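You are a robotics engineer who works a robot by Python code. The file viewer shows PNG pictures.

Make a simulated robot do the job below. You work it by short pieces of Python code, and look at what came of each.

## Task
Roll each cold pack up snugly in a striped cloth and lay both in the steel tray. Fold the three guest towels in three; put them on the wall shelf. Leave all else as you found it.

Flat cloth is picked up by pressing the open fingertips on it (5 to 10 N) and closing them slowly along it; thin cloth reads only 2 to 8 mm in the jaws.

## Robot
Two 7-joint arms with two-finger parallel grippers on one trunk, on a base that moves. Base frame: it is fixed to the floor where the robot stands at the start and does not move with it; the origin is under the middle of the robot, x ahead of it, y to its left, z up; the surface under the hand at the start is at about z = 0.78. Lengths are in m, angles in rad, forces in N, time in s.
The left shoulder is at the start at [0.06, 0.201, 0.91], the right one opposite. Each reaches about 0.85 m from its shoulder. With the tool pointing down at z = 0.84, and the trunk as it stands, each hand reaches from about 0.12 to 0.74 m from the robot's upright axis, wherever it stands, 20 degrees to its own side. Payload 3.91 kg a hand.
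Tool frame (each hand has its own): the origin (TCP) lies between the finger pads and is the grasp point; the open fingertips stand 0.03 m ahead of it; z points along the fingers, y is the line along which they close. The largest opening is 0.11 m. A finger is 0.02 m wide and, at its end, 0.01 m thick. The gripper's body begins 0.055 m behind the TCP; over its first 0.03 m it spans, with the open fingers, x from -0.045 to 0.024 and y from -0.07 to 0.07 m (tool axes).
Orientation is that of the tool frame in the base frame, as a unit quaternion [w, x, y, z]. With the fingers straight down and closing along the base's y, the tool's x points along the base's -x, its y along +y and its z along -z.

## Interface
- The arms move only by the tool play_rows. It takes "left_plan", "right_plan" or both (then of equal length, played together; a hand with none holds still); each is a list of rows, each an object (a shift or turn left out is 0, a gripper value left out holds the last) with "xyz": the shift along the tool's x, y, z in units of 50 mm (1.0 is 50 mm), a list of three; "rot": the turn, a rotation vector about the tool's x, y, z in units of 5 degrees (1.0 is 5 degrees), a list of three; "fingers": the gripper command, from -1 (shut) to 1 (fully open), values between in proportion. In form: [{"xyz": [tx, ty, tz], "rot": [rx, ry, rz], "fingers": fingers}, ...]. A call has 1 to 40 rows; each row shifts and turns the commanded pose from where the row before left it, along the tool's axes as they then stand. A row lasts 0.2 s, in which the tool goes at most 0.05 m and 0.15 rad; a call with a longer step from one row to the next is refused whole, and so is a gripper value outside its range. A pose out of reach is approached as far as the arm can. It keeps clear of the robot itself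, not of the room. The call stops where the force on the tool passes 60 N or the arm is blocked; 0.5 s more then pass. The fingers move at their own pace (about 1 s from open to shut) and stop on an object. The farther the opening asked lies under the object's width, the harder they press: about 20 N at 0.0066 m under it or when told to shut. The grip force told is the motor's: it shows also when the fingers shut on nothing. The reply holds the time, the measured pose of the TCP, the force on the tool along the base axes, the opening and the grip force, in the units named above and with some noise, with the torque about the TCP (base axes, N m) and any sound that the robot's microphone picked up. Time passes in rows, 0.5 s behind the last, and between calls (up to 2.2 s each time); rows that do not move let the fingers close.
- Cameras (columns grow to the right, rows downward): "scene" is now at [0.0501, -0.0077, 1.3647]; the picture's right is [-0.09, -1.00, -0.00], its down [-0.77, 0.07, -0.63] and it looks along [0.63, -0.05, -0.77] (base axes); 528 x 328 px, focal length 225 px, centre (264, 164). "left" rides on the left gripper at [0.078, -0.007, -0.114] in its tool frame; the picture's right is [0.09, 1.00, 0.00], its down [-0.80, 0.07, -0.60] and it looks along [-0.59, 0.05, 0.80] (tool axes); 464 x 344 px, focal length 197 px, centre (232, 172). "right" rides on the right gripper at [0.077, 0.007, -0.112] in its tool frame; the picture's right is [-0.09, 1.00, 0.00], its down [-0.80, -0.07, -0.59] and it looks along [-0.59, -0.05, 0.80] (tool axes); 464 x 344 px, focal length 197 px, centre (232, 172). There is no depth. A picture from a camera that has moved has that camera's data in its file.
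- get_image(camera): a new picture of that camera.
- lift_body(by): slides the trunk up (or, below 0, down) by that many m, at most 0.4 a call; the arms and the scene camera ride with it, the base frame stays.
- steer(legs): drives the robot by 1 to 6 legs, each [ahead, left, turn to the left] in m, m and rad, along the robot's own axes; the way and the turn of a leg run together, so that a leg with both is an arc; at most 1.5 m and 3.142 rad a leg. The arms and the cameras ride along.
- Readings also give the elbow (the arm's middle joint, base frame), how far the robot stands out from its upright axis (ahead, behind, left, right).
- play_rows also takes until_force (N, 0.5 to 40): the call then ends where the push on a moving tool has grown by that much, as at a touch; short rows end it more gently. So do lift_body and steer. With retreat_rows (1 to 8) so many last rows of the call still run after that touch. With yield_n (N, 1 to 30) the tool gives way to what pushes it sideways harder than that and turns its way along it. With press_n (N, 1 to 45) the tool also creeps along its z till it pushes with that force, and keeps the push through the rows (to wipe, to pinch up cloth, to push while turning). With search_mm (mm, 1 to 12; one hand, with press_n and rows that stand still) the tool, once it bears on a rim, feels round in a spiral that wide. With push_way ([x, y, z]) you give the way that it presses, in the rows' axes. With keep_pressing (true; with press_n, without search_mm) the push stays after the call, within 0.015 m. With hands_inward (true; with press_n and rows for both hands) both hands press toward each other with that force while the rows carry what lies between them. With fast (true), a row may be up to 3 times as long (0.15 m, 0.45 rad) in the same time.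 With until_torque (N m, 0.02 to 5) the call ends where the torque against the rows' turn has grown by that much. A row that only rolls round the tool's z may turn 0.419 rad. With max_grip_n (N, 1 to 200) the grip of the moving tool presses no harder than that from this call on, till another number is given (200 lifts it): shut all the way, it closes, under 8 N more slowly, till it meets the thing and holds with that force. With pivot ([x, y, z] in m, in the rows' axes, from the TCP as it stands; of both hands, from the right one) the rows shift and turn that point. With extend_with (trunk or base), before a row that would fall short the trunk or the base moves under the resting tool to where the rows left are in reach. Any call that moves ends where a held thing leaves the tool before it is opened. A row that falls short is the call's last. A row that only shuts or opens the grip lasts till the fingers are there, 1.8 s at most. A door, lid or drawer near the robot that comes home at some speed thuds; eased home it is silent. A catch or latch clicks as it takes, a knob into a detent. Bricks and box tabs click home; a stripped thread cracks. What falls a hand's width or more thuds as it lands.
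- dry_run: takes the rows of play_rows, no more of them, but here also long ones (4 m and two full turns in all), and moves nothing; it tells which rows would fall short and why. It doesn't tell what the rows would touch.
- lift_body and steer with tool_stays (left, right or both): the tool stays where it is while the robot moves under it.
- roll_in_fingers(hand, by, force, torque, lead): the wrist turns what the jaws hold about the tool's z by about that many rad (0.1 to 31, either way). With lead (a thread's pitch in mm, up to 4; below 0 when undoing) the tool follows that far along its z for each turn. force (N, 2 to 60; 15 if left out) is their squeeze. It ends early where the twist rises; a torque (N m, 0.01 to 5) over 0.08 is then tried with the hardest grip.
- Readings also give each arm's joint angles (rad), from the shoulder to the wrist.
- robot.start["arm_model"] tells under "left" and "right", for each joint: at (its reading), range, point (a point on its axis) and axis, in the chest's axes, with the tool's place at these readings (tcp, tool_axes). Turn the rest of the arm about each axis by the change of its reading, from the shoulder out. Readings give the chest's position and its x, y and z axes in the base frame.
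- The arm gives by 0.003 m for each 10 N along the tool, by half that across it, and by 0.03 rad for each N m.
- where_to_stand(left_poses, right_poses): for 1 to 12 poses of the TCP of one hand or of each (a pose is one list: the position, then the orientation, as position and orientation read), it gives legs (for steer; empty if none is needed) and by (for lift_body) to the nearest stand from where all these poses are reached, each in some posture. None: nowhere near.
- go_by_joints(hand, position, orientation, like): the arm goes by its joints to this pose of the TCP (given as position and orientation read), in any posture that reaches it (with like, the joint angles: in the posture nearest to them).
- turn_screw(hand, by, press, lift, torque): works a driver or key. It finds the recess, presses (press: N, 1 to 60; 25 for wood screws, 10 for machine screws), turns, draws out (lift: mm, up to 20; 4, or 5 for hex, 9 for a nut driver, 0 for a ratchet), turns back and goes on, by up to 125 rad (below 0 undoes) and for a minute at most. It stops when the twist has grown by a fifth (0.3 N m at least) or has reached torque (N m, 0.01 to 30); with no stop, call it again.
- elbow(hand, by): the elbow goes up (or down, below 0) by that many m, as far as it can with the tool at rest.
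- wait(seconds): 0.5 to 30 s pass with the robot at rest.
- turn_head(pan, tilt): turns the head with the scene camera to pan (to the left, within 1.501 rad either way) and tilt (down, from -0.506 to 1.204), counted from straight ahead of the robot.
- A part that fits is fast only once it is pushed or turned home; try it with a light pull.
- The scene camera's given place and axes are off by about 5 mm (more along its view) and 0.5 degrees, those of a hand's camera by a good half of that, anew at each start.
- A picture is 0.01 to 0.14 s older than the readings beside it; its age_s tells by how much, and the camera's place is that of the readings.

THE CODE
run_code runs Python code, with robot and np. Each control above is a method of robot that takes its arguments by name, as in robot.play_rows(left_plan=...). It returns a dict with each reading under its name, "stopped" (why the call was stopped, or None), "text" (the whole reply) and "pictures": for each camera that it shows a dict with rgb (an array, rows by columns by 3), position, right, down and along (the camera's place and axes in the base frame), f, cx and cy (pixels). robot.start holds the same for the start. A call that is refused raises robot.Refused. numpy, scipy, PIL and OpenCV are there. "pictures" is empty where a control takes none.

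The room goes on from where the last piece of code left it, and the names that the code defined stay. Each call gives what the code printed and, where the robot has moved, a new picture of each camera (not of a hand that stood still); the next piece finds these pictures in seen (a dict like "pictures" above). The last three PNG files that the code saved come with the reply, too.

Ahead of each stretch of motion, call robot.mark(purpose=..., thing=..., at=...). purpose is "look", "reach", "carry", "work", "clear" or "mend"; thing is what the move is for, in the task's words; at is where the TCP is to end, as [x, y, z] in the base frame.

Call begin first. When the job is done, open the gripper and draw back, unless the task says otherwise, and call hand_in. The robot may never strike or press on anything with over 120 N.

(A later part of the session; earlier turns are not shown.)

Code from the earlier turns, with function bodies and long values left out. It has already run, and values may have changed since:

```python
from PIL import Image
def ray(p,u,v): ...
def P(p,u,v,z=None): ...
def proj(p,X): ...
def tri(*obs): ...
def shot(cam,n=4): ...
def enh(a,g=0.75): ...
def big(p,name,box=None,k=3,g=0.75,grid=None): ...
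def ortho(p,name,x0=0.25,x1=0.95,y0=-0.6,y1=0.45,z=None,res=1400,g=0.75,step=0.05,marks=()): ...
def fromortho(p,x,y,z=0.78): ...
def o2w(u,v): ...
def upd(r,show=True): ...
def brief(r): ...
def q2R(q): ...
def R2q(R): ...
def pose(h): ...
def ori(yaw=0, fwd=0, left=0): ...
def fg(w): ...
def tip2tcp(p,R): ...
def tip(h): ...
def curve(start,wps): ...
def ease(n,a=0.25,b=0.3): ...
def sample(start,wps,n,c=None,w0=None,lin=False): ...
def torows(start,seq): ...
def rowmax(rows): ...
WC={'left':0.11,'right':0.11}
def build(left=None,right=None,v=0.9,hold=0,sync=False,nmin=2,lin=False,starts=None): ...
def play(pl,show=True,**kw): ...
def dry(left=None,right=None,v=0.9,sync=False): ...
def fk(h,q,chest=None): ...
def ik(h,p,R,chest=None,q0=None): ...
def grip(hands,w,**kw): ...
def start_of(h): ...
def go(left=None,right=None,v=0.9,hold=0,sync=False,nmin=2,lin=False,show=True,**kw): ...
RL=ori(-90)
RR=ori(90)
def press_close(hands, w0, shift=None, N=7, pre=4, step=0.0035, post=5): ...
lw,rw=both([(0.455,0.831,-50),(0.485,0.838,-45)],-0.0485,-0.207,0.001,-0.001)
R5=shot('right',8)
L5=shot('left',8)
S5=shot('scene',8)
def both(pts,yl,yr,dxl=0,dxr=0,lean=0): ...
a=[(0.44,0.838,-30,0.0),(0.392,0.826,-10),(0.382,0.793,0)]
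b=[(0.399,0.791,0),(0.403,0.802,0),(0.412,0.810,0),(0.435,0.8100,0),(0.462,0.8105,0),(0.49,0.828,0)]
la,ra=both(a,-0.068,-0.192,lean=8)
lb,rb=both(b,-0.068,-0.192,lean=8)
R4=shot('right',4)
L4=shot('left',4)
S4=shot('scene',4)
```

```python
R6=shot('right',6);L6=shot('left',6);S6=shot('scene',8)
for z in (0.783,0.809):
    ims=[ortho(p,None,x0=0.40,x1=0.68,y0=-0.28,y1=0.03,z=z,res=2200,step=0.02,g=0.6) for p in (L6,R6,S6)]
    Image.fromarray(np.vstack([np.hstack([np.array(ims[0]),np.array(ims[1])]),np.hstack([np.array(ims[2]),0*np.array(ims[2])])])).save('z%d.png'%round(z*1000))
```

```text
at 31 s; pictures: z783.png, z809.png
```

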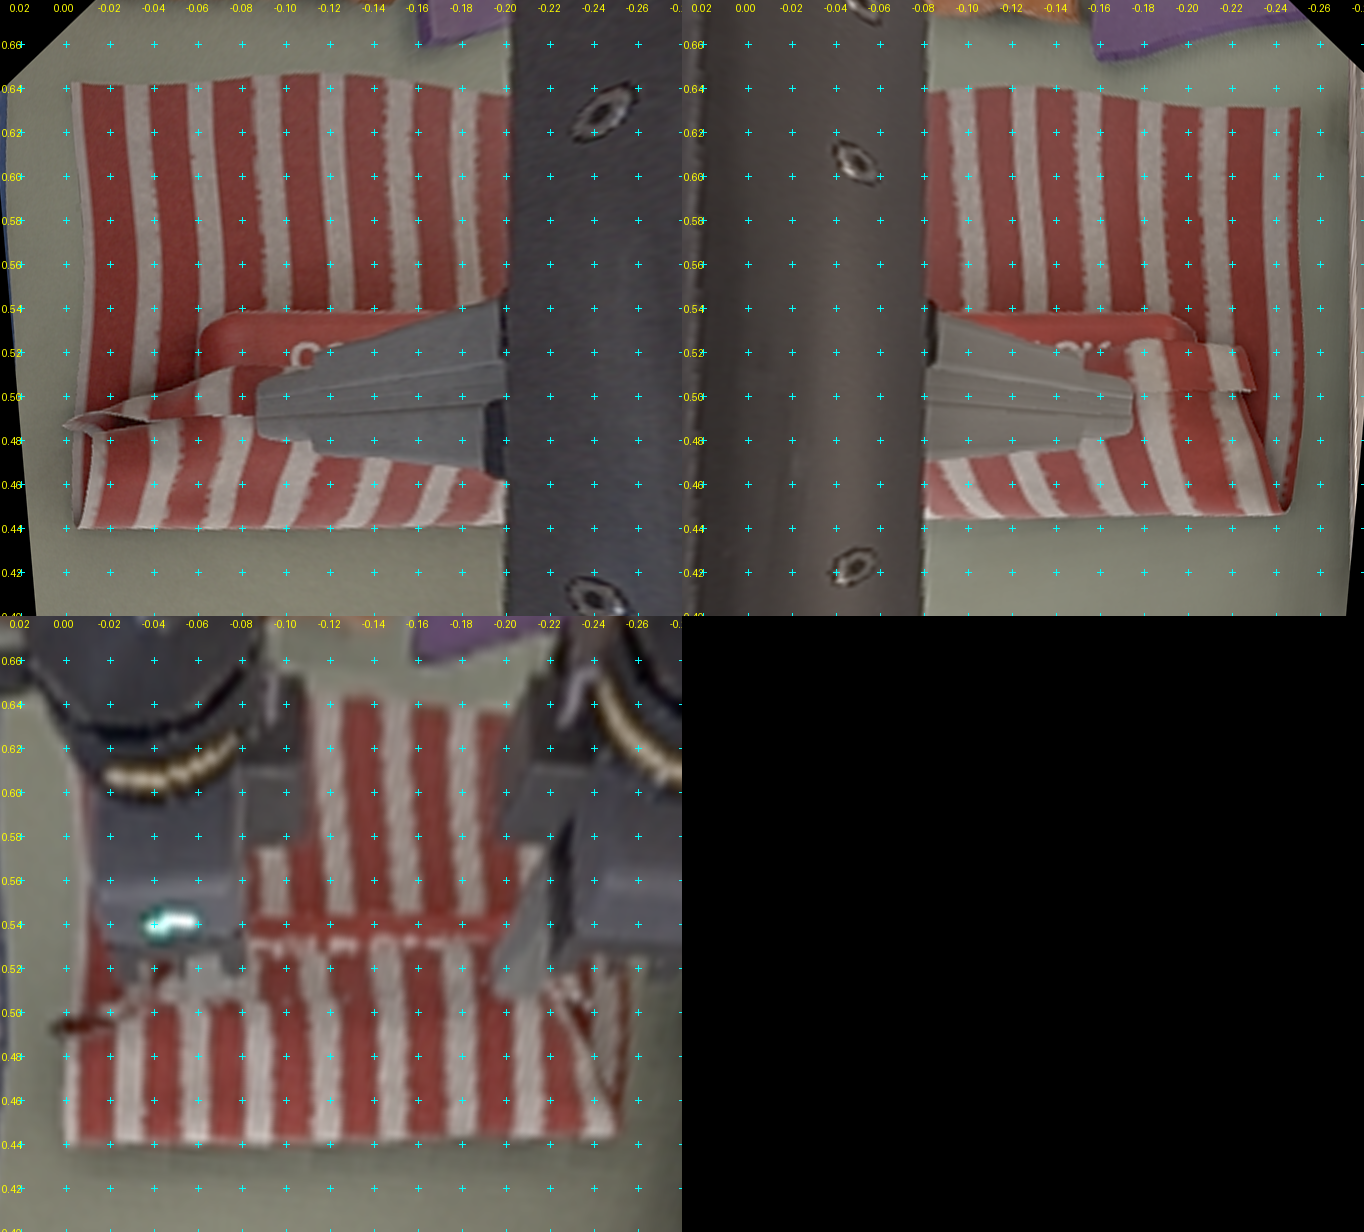

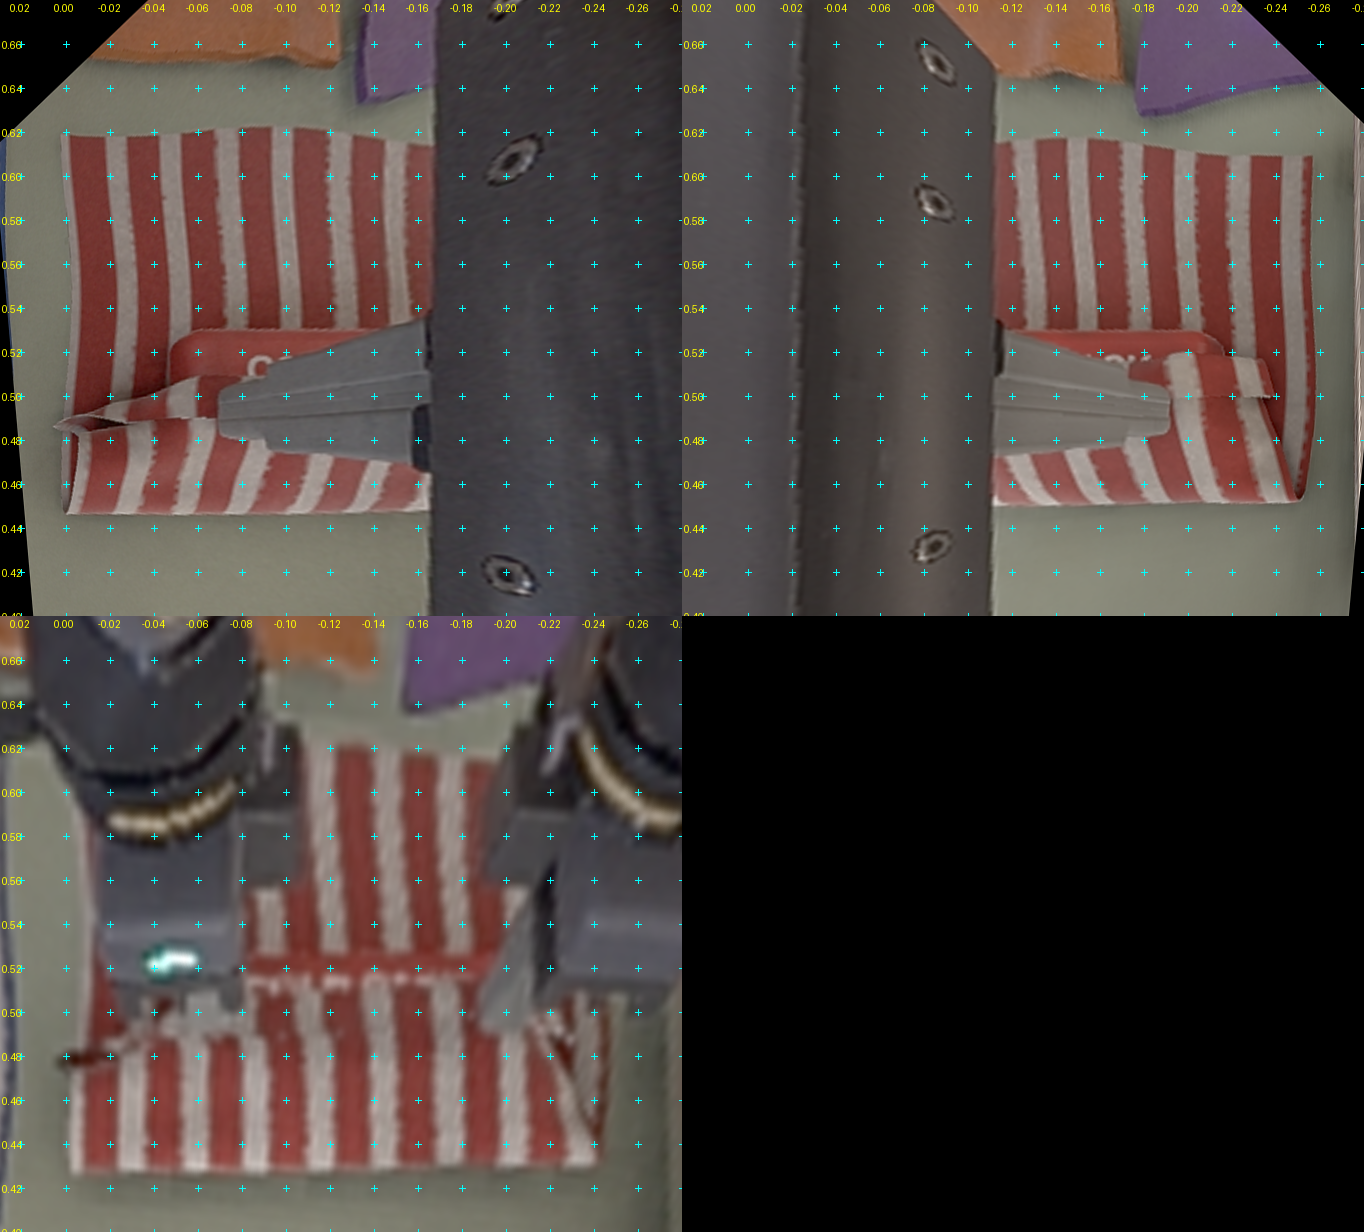

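```python
a=[(0.53,0.828,-5),(0.555,0.812,-10),(0.552,0.789,-10)]
b=[(0.488,0.789,-10)]
c=[(0.53,0.803,-5,0.008),(0.622,0.797,0,0.019)]
la,ra=both(a,-0.068,-0.192,lean=8); lb,rb=both(b,-0.068,-0.192,lean=8)
lc=both(c[:1],-0.062,-0.197,lean=6)[0]+both(c[1:],-0.048,-0.208,0.005,0)[0]
rc=both(c[:1],-0.062,-0.197,lean=6)[1]+both(c[1:],-0.048,-0.208,0.005,0)[1]
dry(la+lb+lc,ra+rb+rc,sync=True)
robot.mark(purpose='mend',thing='red cold pack',at=list(rb[-1][0]))
go(la,ra,v=0.7,sync=True,show=False)
go(lb,rb,v=0.25,sync=True)
robot.mark(purpose='reach',thing='red striped cloth',at=list(rc[-1][0]))
go(lc,rc,v=0.8,sync=True)
R6=shot('right',4);L6=shot('left',4);S6=shot('scene',8)
def trio(name,x0,x1,y0,y1,z=None,res=2200,ps=None,marks=()):
    ps=ps or (L6,R6,S6)
    ims=[np.array(ortho(p,None,x0=x0,x1=x1,y0=y0,y1=y1,z=z,res=res,step=0.02,g=0.6,marks=marks)) for p in ps]
    Image.fromarray(np.vstack([np.hstack(ims[:2]),np.hstack([ims[2],0*ims[2]])])).save(name)
trio('a.png',0.38,0.68,-0.28,0.03,marks=[tip('left'),tip('right')])
```

```text
dry 11 every row is in reach
rows 7
t 33.9 stopped: None
  left [0.4933, -0.0631, 0.8171] F [0.4, 0.1, -0.3] open 0.0 g 15.9 elb [0.358, 0.169, 1.185]
  right [0.4937, -0.1973, 0.817] F [0.4, -0.4, -0.4] open 0.0 g 15.9 elb [0.309, -0.367, 1.191]
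  > left joints allow a turn about the tool's z of: [2.793, -4.887]
  > right joints allow a turn about the tool's z of: [5.411, -2.618]
rows 5
t 35.8 stopped: None
  left [0.627, -0.048, 0.8262] F [0.2, 0.1, 0.3] open 0.02 g 0.1 elb [0.397, 0.131, 1.153]
  right [0.6223, -0.2094, 0.8249] F [0.1, -0.2, -0.2] open 0.0174 g 0.1 elb [0.369, -0.34, 1.162]
  > left joints allow a turn about the tool's z of: [2.269, -4.712]
  > right joints allow a turn about the tool's z of: [5.236, -2.094]
at 36 s; pictures: scene, right, left, a.png
```

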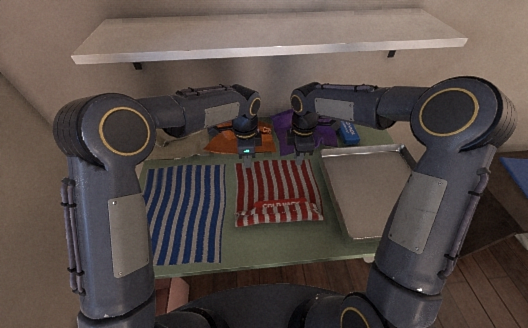

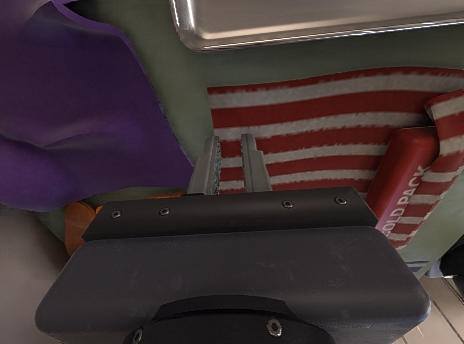

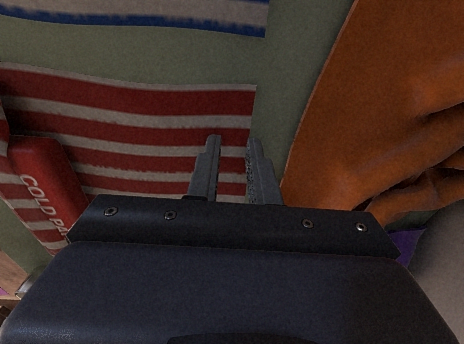

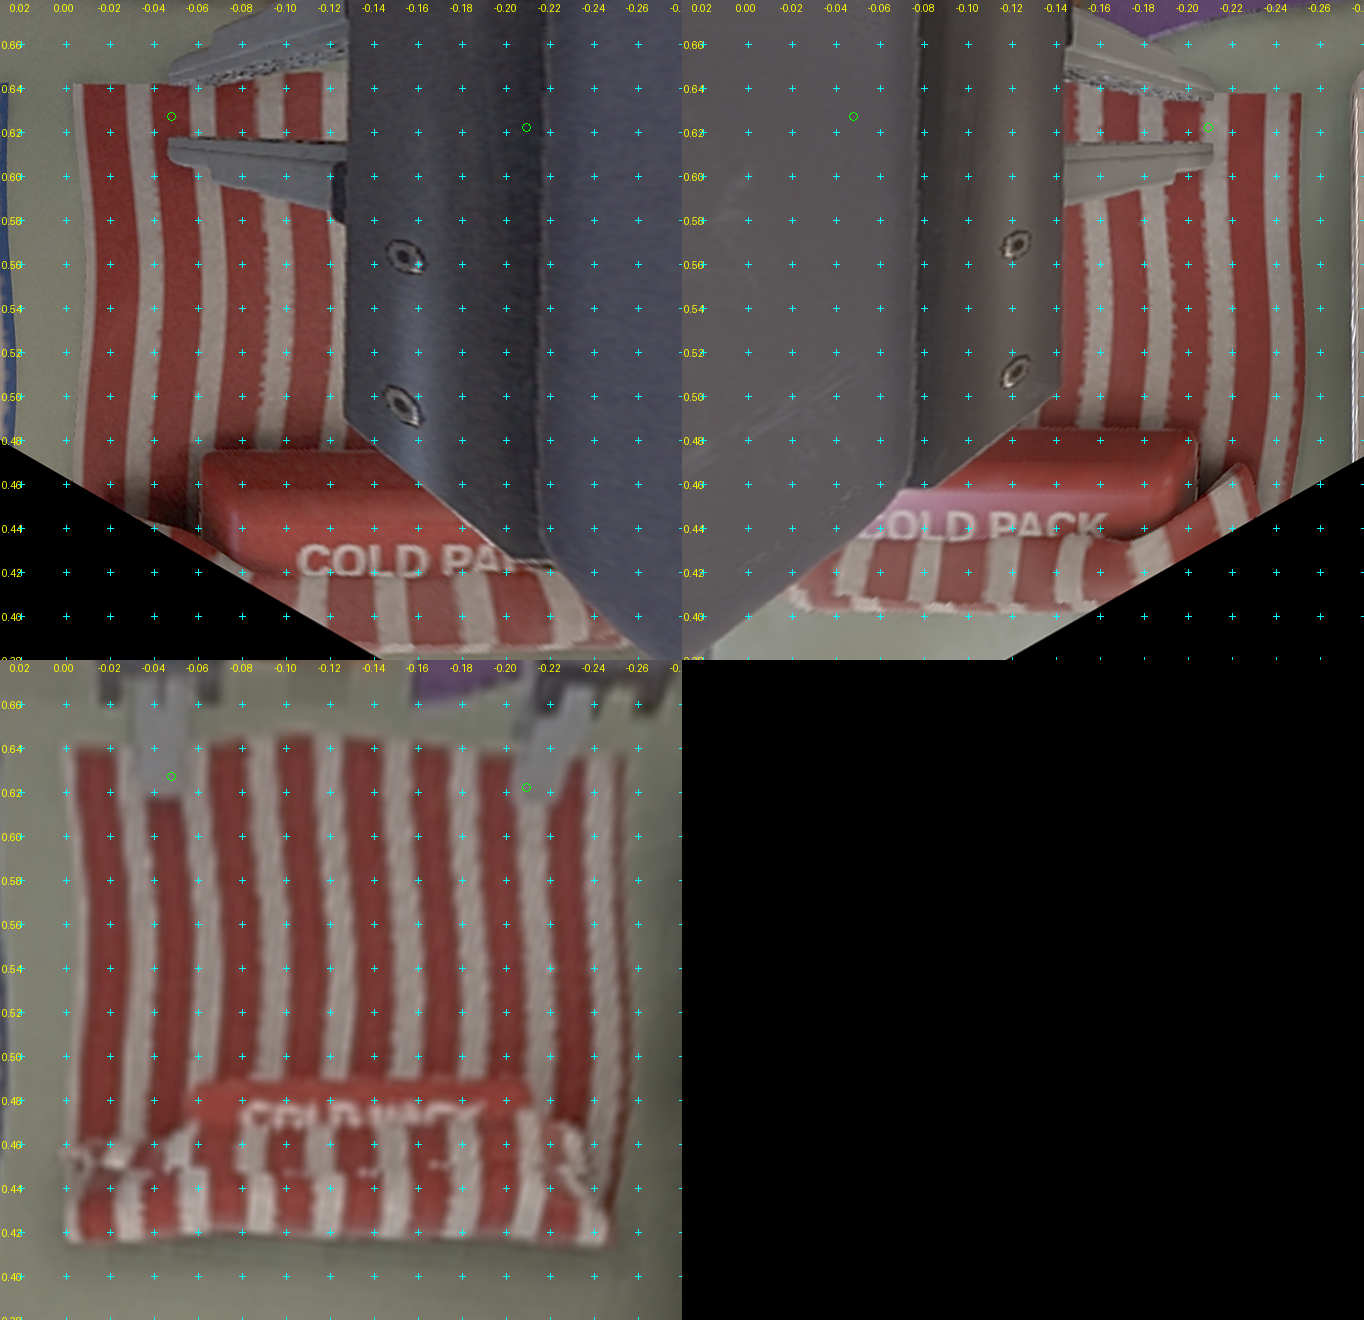

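```python
robot.mark(purpose='reach',thing='red striped cloth',at=[0.623,-0.208,0.811])
go([([0.627,-0.048,0.812],RL)],[([0.623,-0.208,0.8125],RR)],v=0.25,show=False)
robot.mark(purpose='work',thing='red striped cloth',at=[0.615,-0.208,0.811])
press_close(['left','right'],0.019,{'left':[-0.008,0,0],'right':[-0.008,0,0]},pre=3)
R4=shot('right',2);L4=shot('left',2)
big(R4,'a.png',(130,60,330,200),4,g=0.6);big(L4,'b.png',(130,60,330,200),4,g=0.6)
pts=[(0.608,0.805,0),(0.575,0.85,3),(0.53,0.895,6),(0.475,0.912,10),(0.42,0.897,14),(0.378,0.855,18),(0.366,0.818,20),(0.369,0.795,22)]
lw,rw=both(pts,-0.048,-0.208,0.002,-0.001)
dry(lw,rw,sync=True)
```

```text
rows 11
t 39.7 stopped: None
  left [0.62, -0.0483, 0.8119] F [1.4, -0.2, 8.3] open 0.0006 g 0.6 elb [0.398, 0.131, 1.151]
  right [0.616, -0.2093, 0.8111] F [1.4, -0.2, 5.8] open 0.0 g 1.8 elb [0.37, -0.34, 1.162]
  > left joints allow a turn about the tool's z of: [2.443, -4.712]
  > right joints allow a turn about the tool's z of: [5.236, -2.094]
dry 12 every row is in reach
at 40 s; pictures: scene, right, left, a.png, b.png
```

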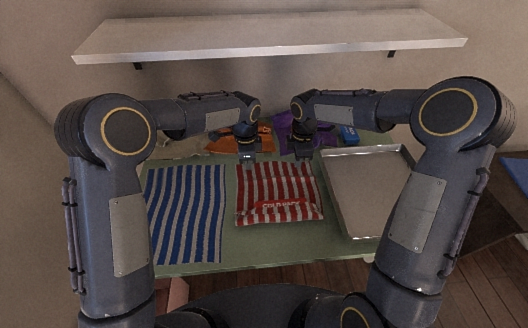

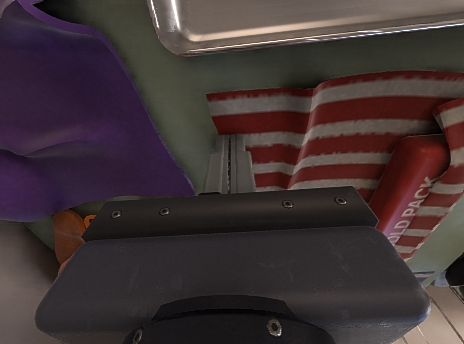

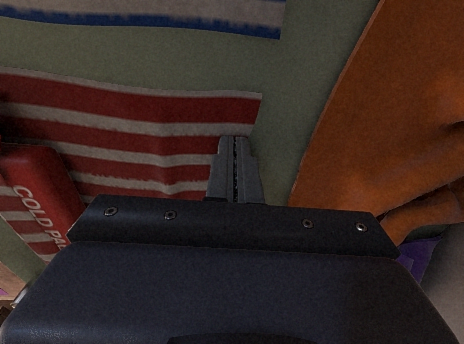

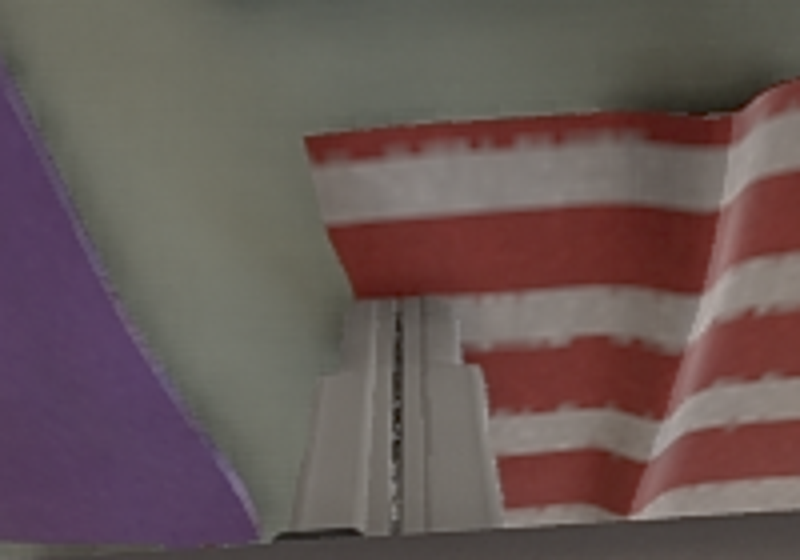

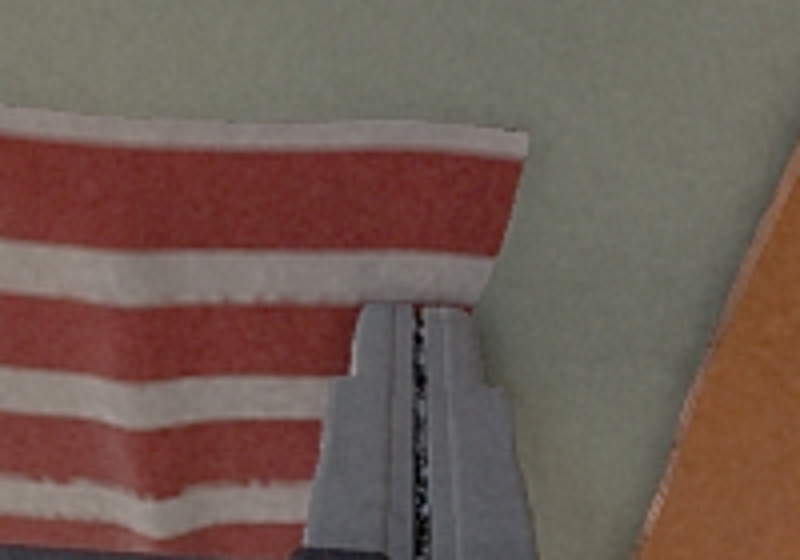

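```python
robot.mark(purpose='mend',thing='red striped cloth',at=[0.606,-0.208,0.818])
CMD={'left':None,'right':None}
go([([0.619,-0.048,0.820],RL,0.0),([0.611,-0.048,0.820],RL,0.034)],[([0.615,-0.208,0.820],RR,0.0),([0.605,-0.208,0.820],RR,0.034)],nmin=4,hold=1)
R6=shot('right',4);L6=shot('left',4);S6=shot('scene',4)
trio('a.png',0.46,0.68,-0.28,0.03,marks=[tip('left'),tip('right')])
```

```text
rows 5
t 41.1 stopped: None
  left [0.6103, -0.048, 0.8167] F [0.4, 0.1, 0.4] open 0.0341 g 0.1 elb [0.392, 0.133, 1.157]
  right [0.6044, -0.2082, 0.817] F [0.2, -0.2, 0.0] open 0.0335 g 0.1 elb [0.362, -0.342, 1.167]
  > left joints allow a turn about the tool's z of: [2.443, -4.712]
  > right joints allow a turn about the tool's z of: [5.236, -2.094]
at 41 s; pictures: scene, right, left, a.png
```

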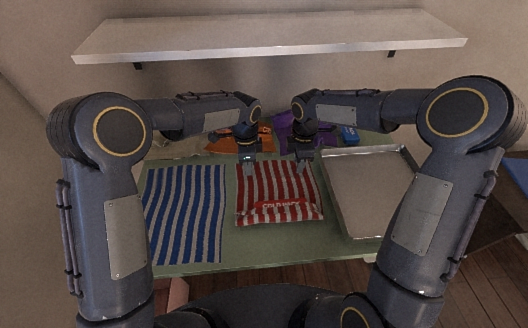

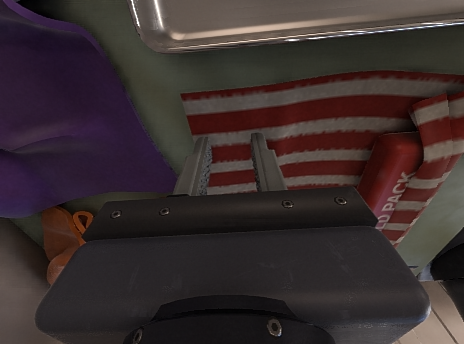

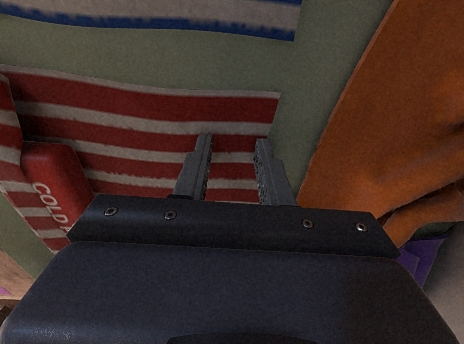

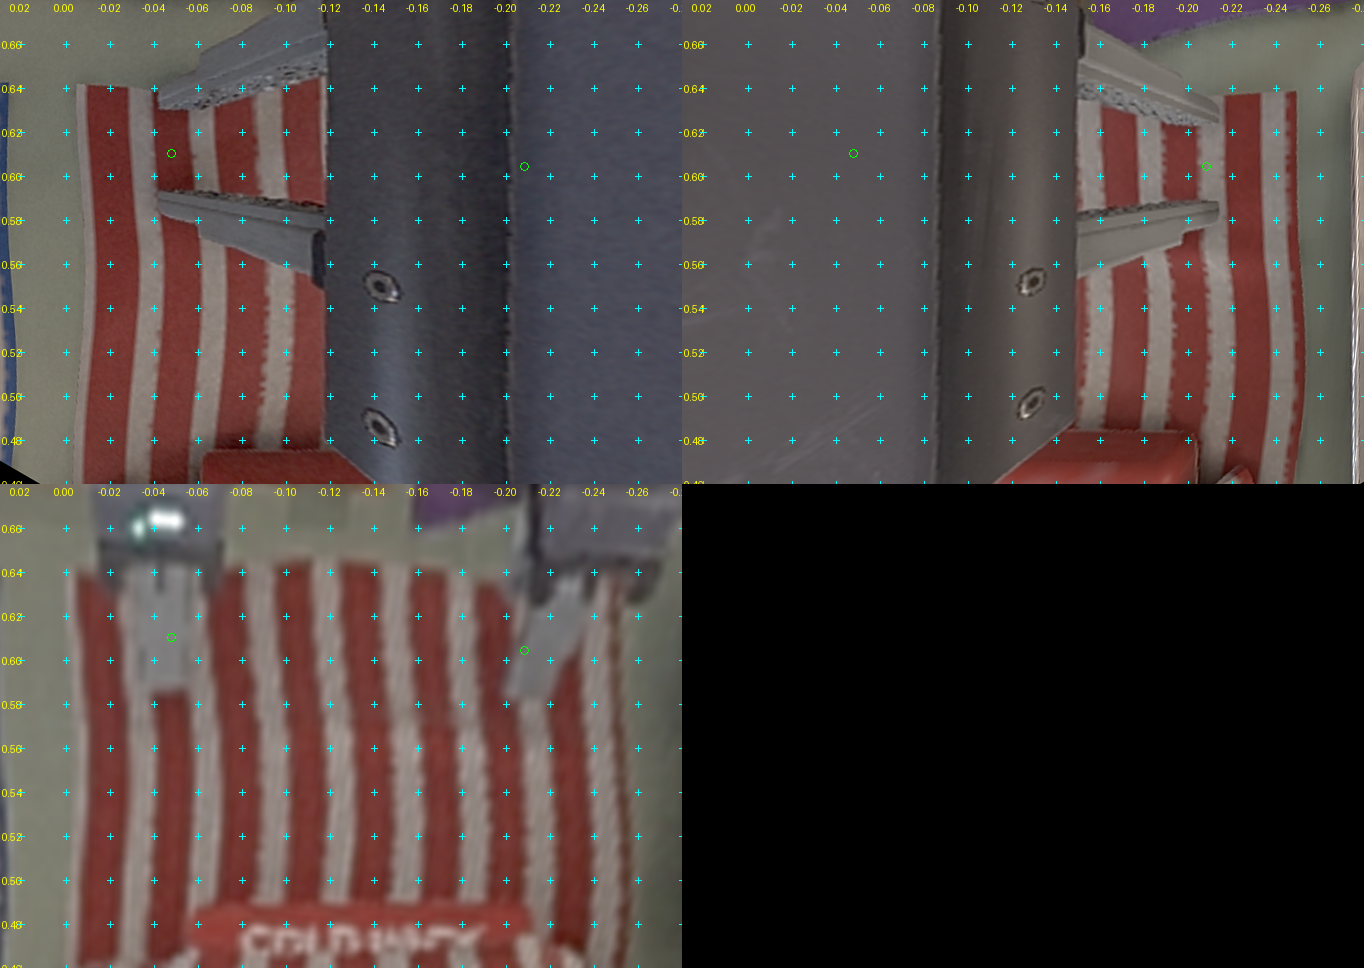

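```python
CMD={'left':None,'right':None}
robot.mark(purpose='mend',thing='red striped cloth',at=[0.598,-0.208,0.811])
go([([0.615,-0.048,0.812],RL)],[([0.610,-0.208,0.8115],RR)],v=0.25,show=False)
press_close(['left','right'],0.034,{'left':[-0.012,0,0],'right':[-0.012,0,0]},pre=4,post=6)
R4=shot('right',2);L4=shot('left',2)
big(R4,'a.png',(130,60,330,200),4,g=0.6);big(L4,'b.png',(130,60,330,200),4,g=0.6)
```

```text
rows 18
t 45.7 stopped: None
  left [0.6035, -0.048, 0.8119] F [1.4, 0.4, 4.7] open 0.0019 g 19.7 elb [0.39, 0.134, 1.16]
  right [0.5992, -0.2078, 0.8111] F [1.0, -0.8, 9.1] open 0.0022 g 2.9 elb [0.36, -0.343, 1.169]
  > left joints allow a turn about the tool's z of: [2.443, -4.712]
  > right joints allow a turn about the tool's z of: [5.236, -2.269]
at 46 s; pictures: scene, right, left, a.png, b.png
```

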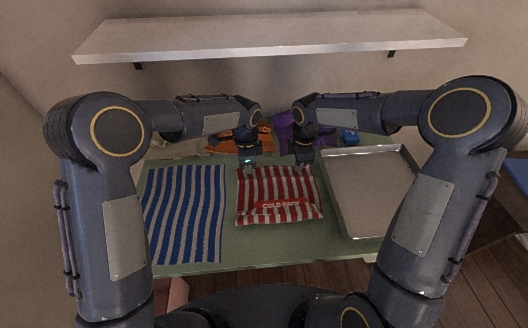

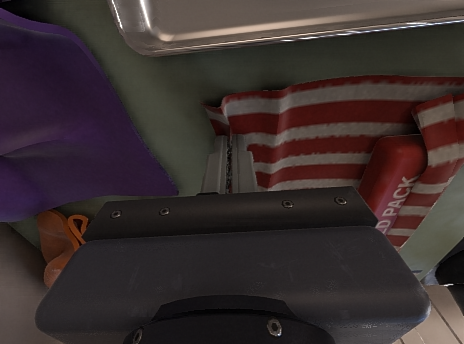

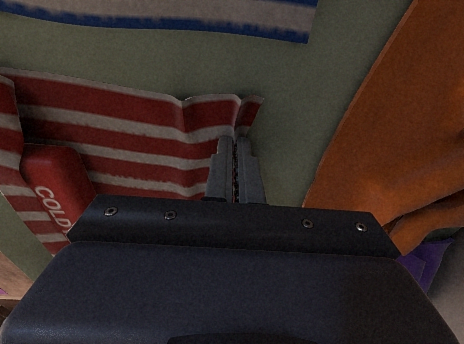

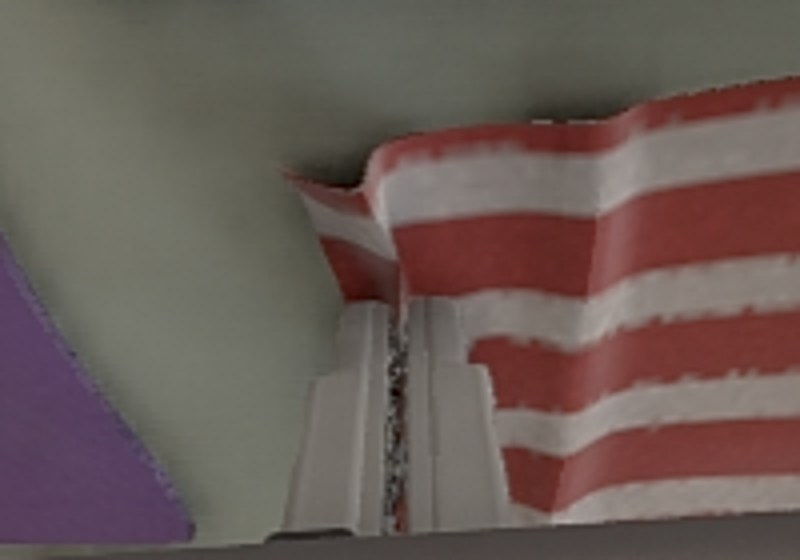

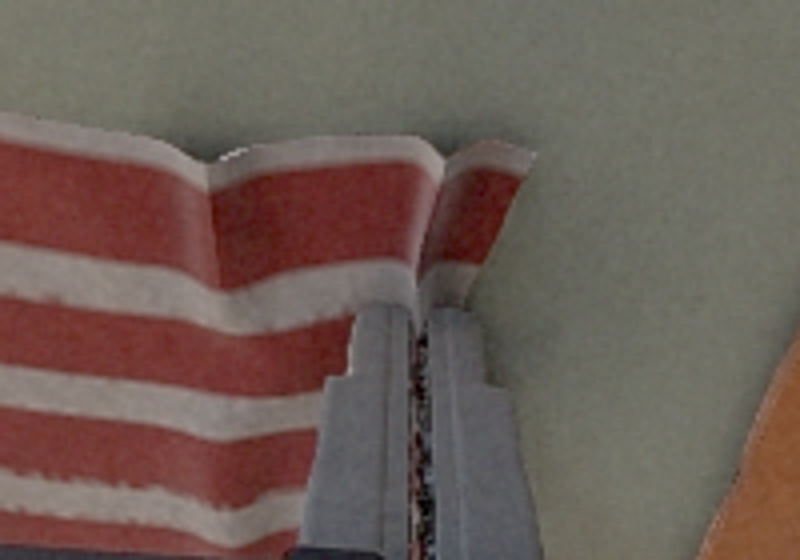

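```python
def after_press(hands,dz=-0.0025):
    for h in hands:
        p,R=pose(h); CMD[h]=(p+[0,0,dz],R)
after_press(['left','right'])
robot.mark(purpose='work',thing='red striped cloth',at=[0.37,-0.208,0.823])
WC['left']=WC['right']=0.0
pts=[(0.600,0.787,0,0.0),(0.594,0.806,0),(0.567,0.85,3),(0.526,0.894,6),(0.475,0.909,10),(0.424,0.895,14),(0.386,0.857,18),(0.374,0.820,20),(0.378,0.796,22)]
lw,rw=both(pts,-0.048,-0.208,0.002,-0.002)
go(lw,rw,v=0.55,sync=True)
R4=shot('right',4);L4=shot('left',4);S4=shot('scene',4)
big(R4,'a.png',(40,20,400,220),4,g=0.6);big(L4,'b.png',(70,20,430,220),4,g=0.6);big(S4,'c.png',(210,140,350,270),7)
```

```text
rows 19
t 50.1 stopped: None
  left [0.3684, -0.047, 0.8245] F [-0.3, -1.6, 0.6] open 0.0019 g 19.9 elb [0.239, 0.164, 1.239]
  right [0.3637, -0.2086, 0.8231] F [0.2, 1.3, 0.3] open 0.0022 g 3.0 elb [0.121, -0.368, 1.225]
  > left joints allow a turn about the tool's z of: [3.316, -3.84]
  > right joints allow a turn about the tool's z of: [1.047, -2.618]
at 50 s; pictures: scene, right, left, a.png, b.png, c.png
```

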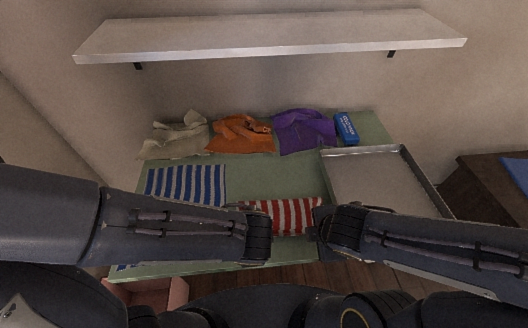

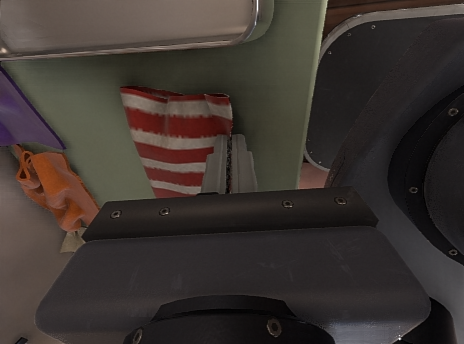

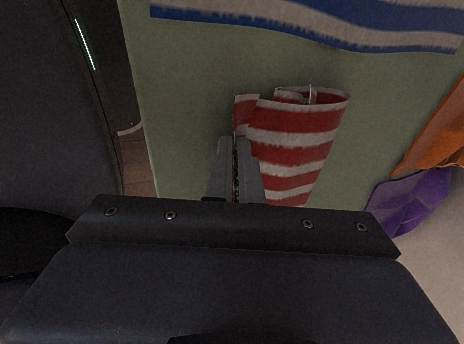

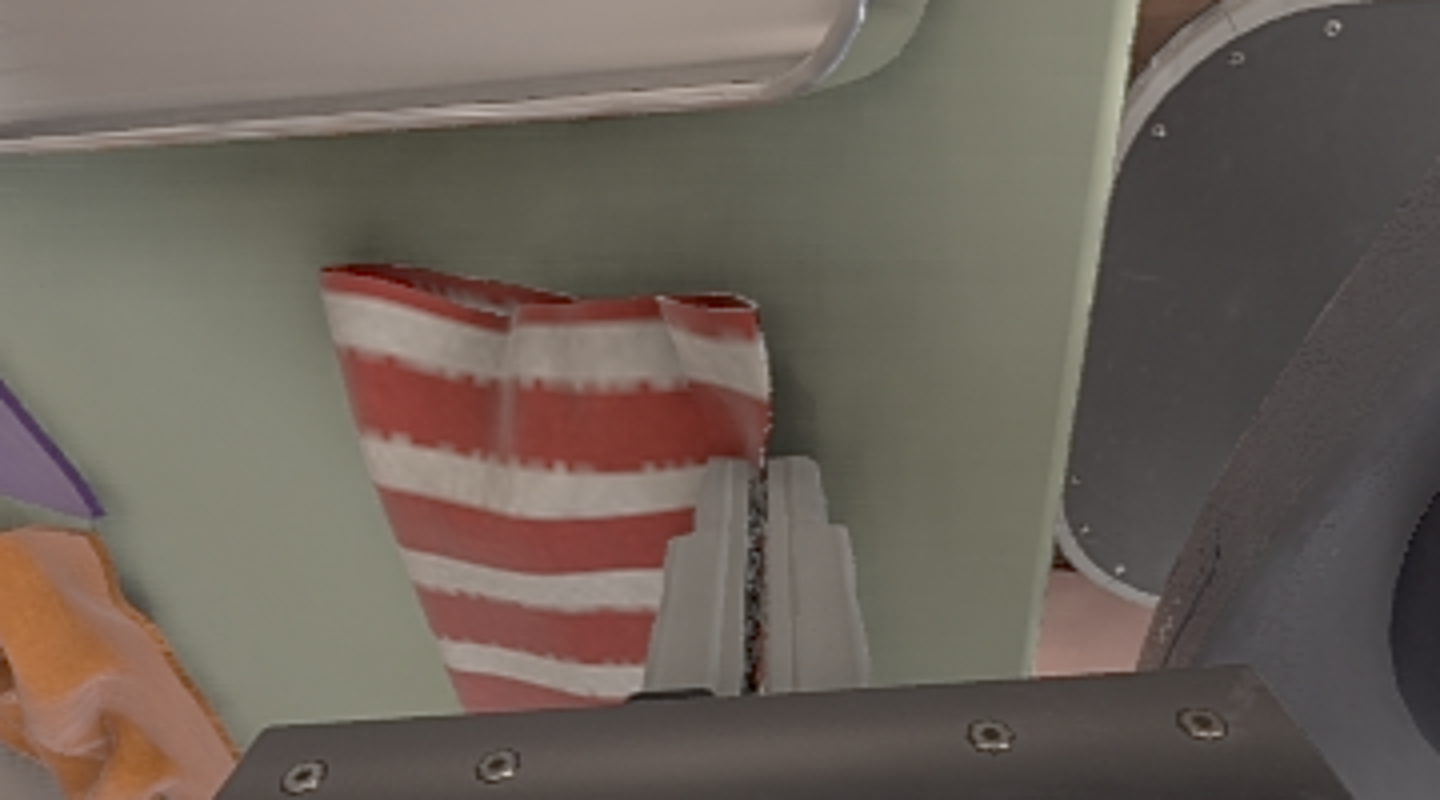

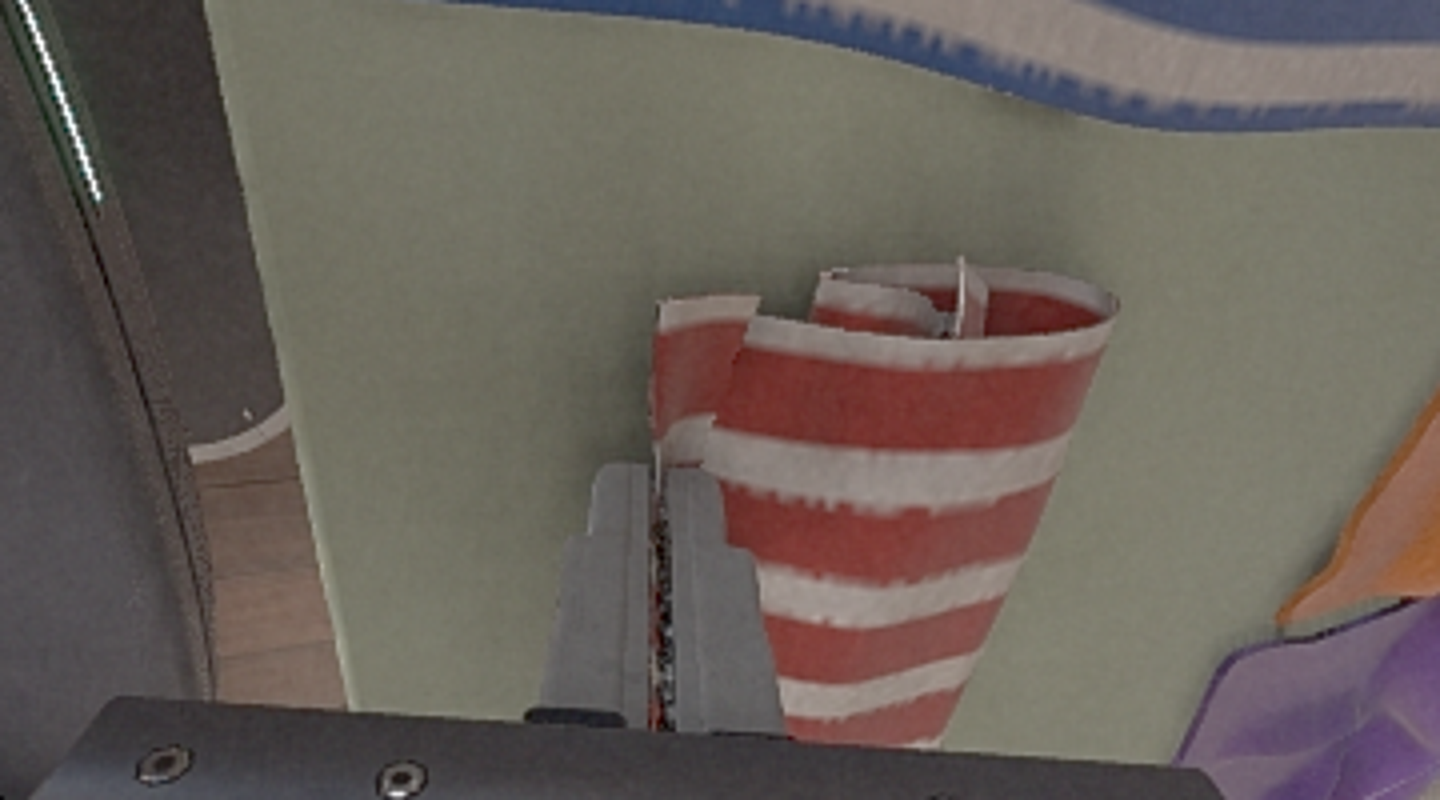

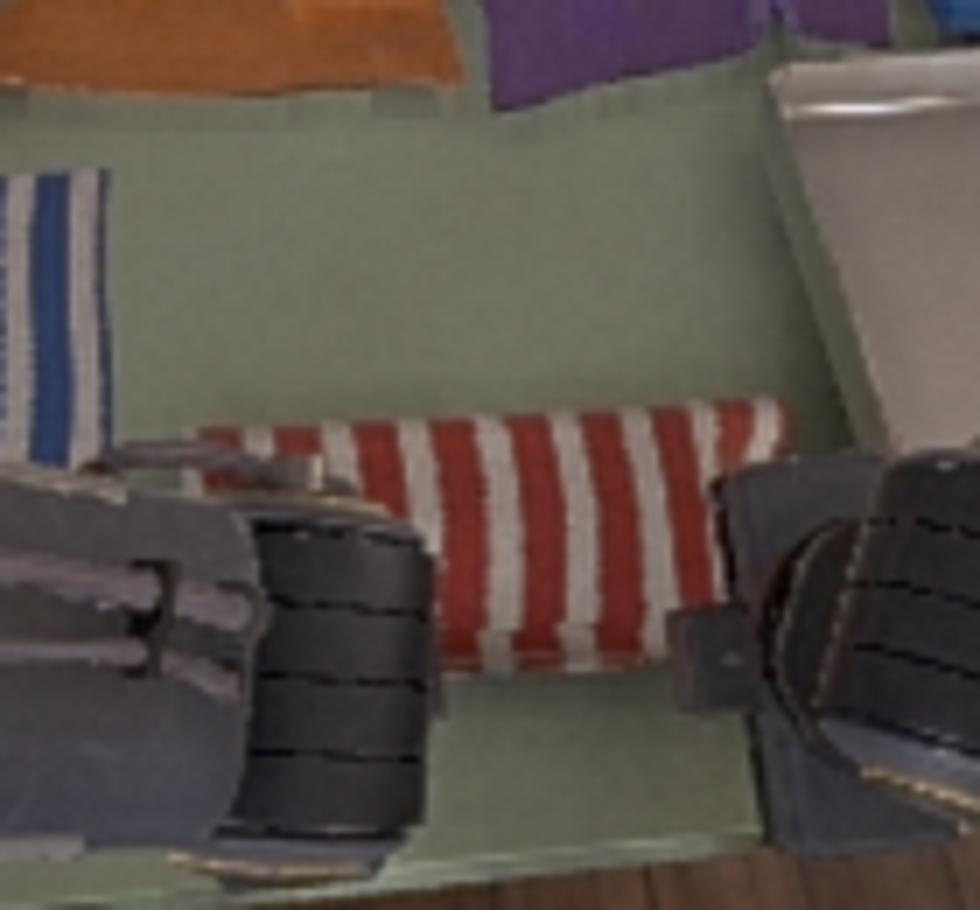

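```python
robot.mark(purpose='clear',thing='red striped cloth',at=[0.35,-0.208,0.85])
lw,rw=both([(0.377,0.798,22,0.022)],-0.048,-0.208,0.002,-0.002)
go(lw,rw,nmin=2,hold=1,show=False)
l1,r1=both([(0.360,0.812,18),(0.358,0.835,12)],-0.048,-0.208)
lw=l1+[([0.37,0.08,0.91],RL),([0.37,0.33,0.92],RL,0.03)]
rw=r1+[([0.39,-0.185,0.885],ori(90,5),0.05),([0.447,-0.13,0.875],RR,0.088)]
dry(lw,rw,sync=True)
robot.mark(purpose='reach',thing='red rolled cold pack',at=[0.447,-0.13,0.875])
go(lw,rw,v=0.9,sync=True)
R6=shot('right',4);L6=shot('left',4);S6=shot('scene',6)
trio('a.png',0.32,0.56,-0.28,0.03,z=0.80,marks=[tip('left'),tip('right')])
big(R6,'b.png',(40,20,430,220),3.5,g=0.6)
```

```text
dry 17 every row is in reach
rows 17
t 55.4 stopped: None
  left [0.3723, 0.3307, 0.9219] F [0.1, 0.2, 0.4] open 0.0289 g 0.1 elb [0.075, 0.282, 1.209]
  right [0.4463, -0.1305, 0.8745] F [-0.4, -0.6, -0.2] open 0.0876 g 0.1 elb [0.263, -0.342, 1.219]
  > left joints allow a turn about the tool's z of: [1.92, -4.887]
  > right joints allow a turn about the tool's z of: [5.236, -2.967]
at 55 s; pictures: scene, right, left, a.png, b.png
```

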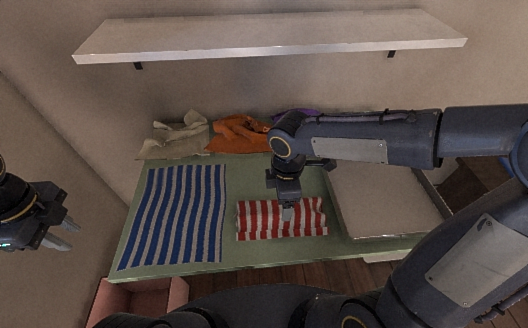

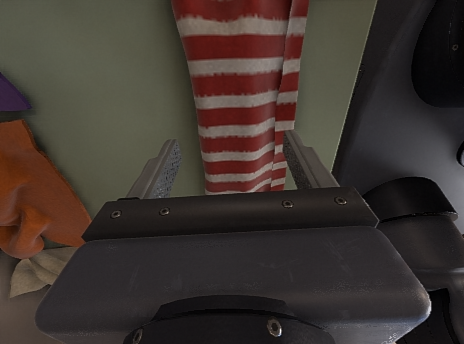

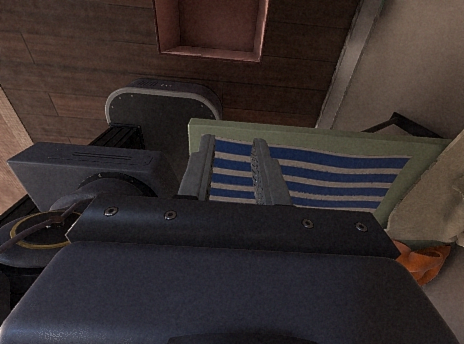

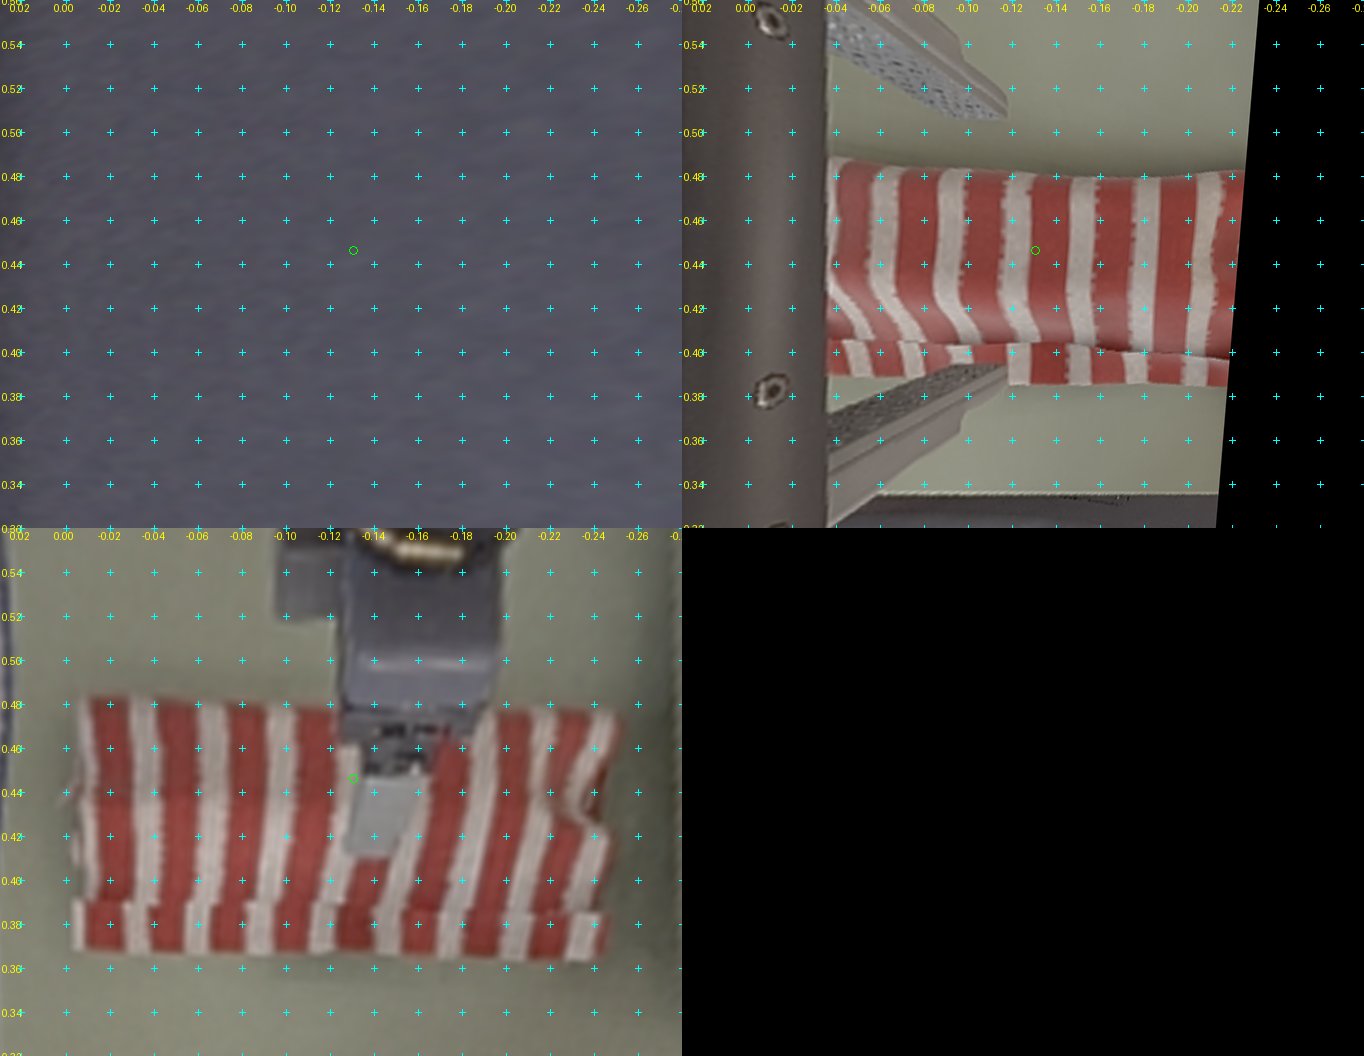

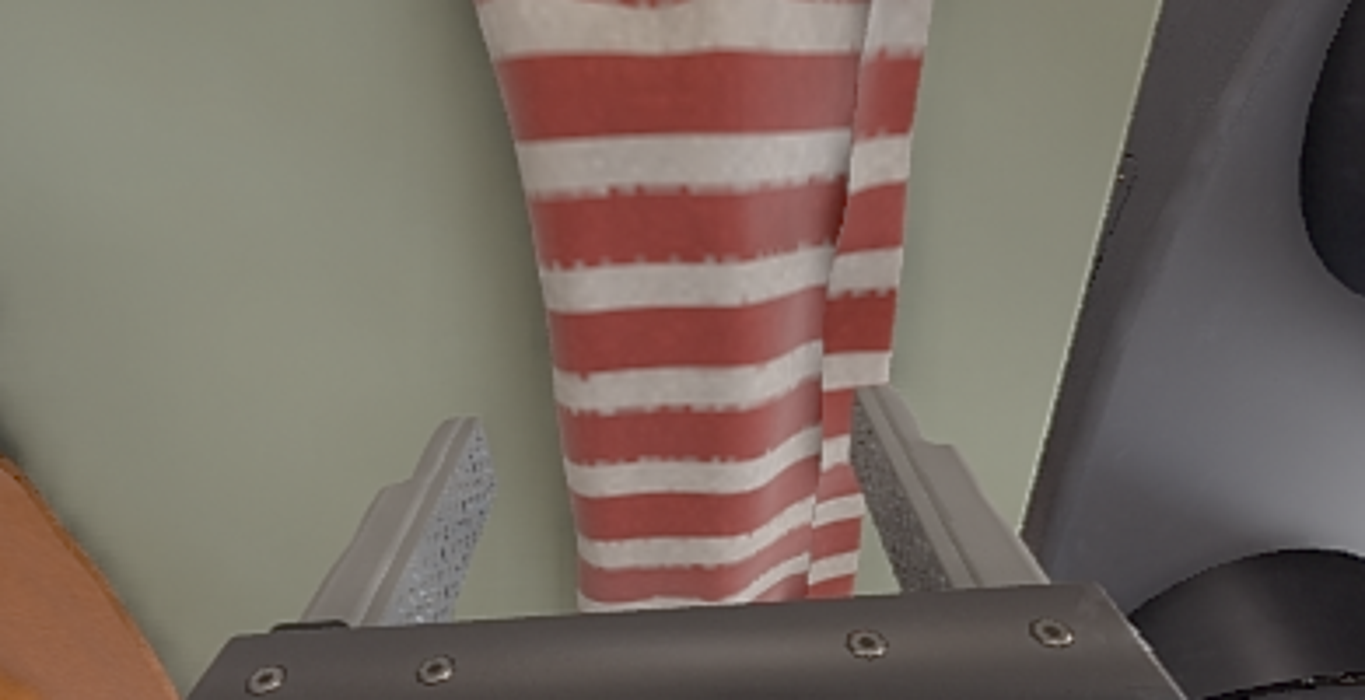

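```python
robot.mark(purpose='reach',thing='red rolled cold pack',at=[0.449,-0.13,0.8155])
go(right=[([0.449,-0.13,0.85],RR,0.078),([0.449,-0.13,0.8155],RR,0.078)],v=0.4)
go(right=[([0.449,-0.13,0.8155],RR,0.04)],nmin=2,hold=4,max_grip_n=16)
```

```text
rows 4
t 56.6 stopped: None
  left [0.3724, 0.3307, 0.9217] F [0.1, 0.2, 0.4] open 0.0289 g 0.1 elb [0.075, 0.282, 1.209]
  right [0.4477, -0.1303, 0.8149] F [0.1, -0.1, 0.2] open 0.0775 g 0.1 elb [0.299, -0.331, 1.208]
  > right joints allow a turn about the tool's z of: [5.236, -2.967]
rows 6
t 58.8 stopped: None
  left [0.3722, 0.3307, 0.9217] F [0.1, -0.1, 0.3] open 0.0289 g 0.1 elb [0.075, 0.282, 1.209]
  right [0.4479, -0.1299, 0.816] F [0.5, -0.5, 3.8] open 0.0598 g 15.7 elb [0.299, -0.331, 1.208]
  > right joints allow a turn about the tool's z of: [5.236, -2.967]
at 59 s; pictures: scene, right
```

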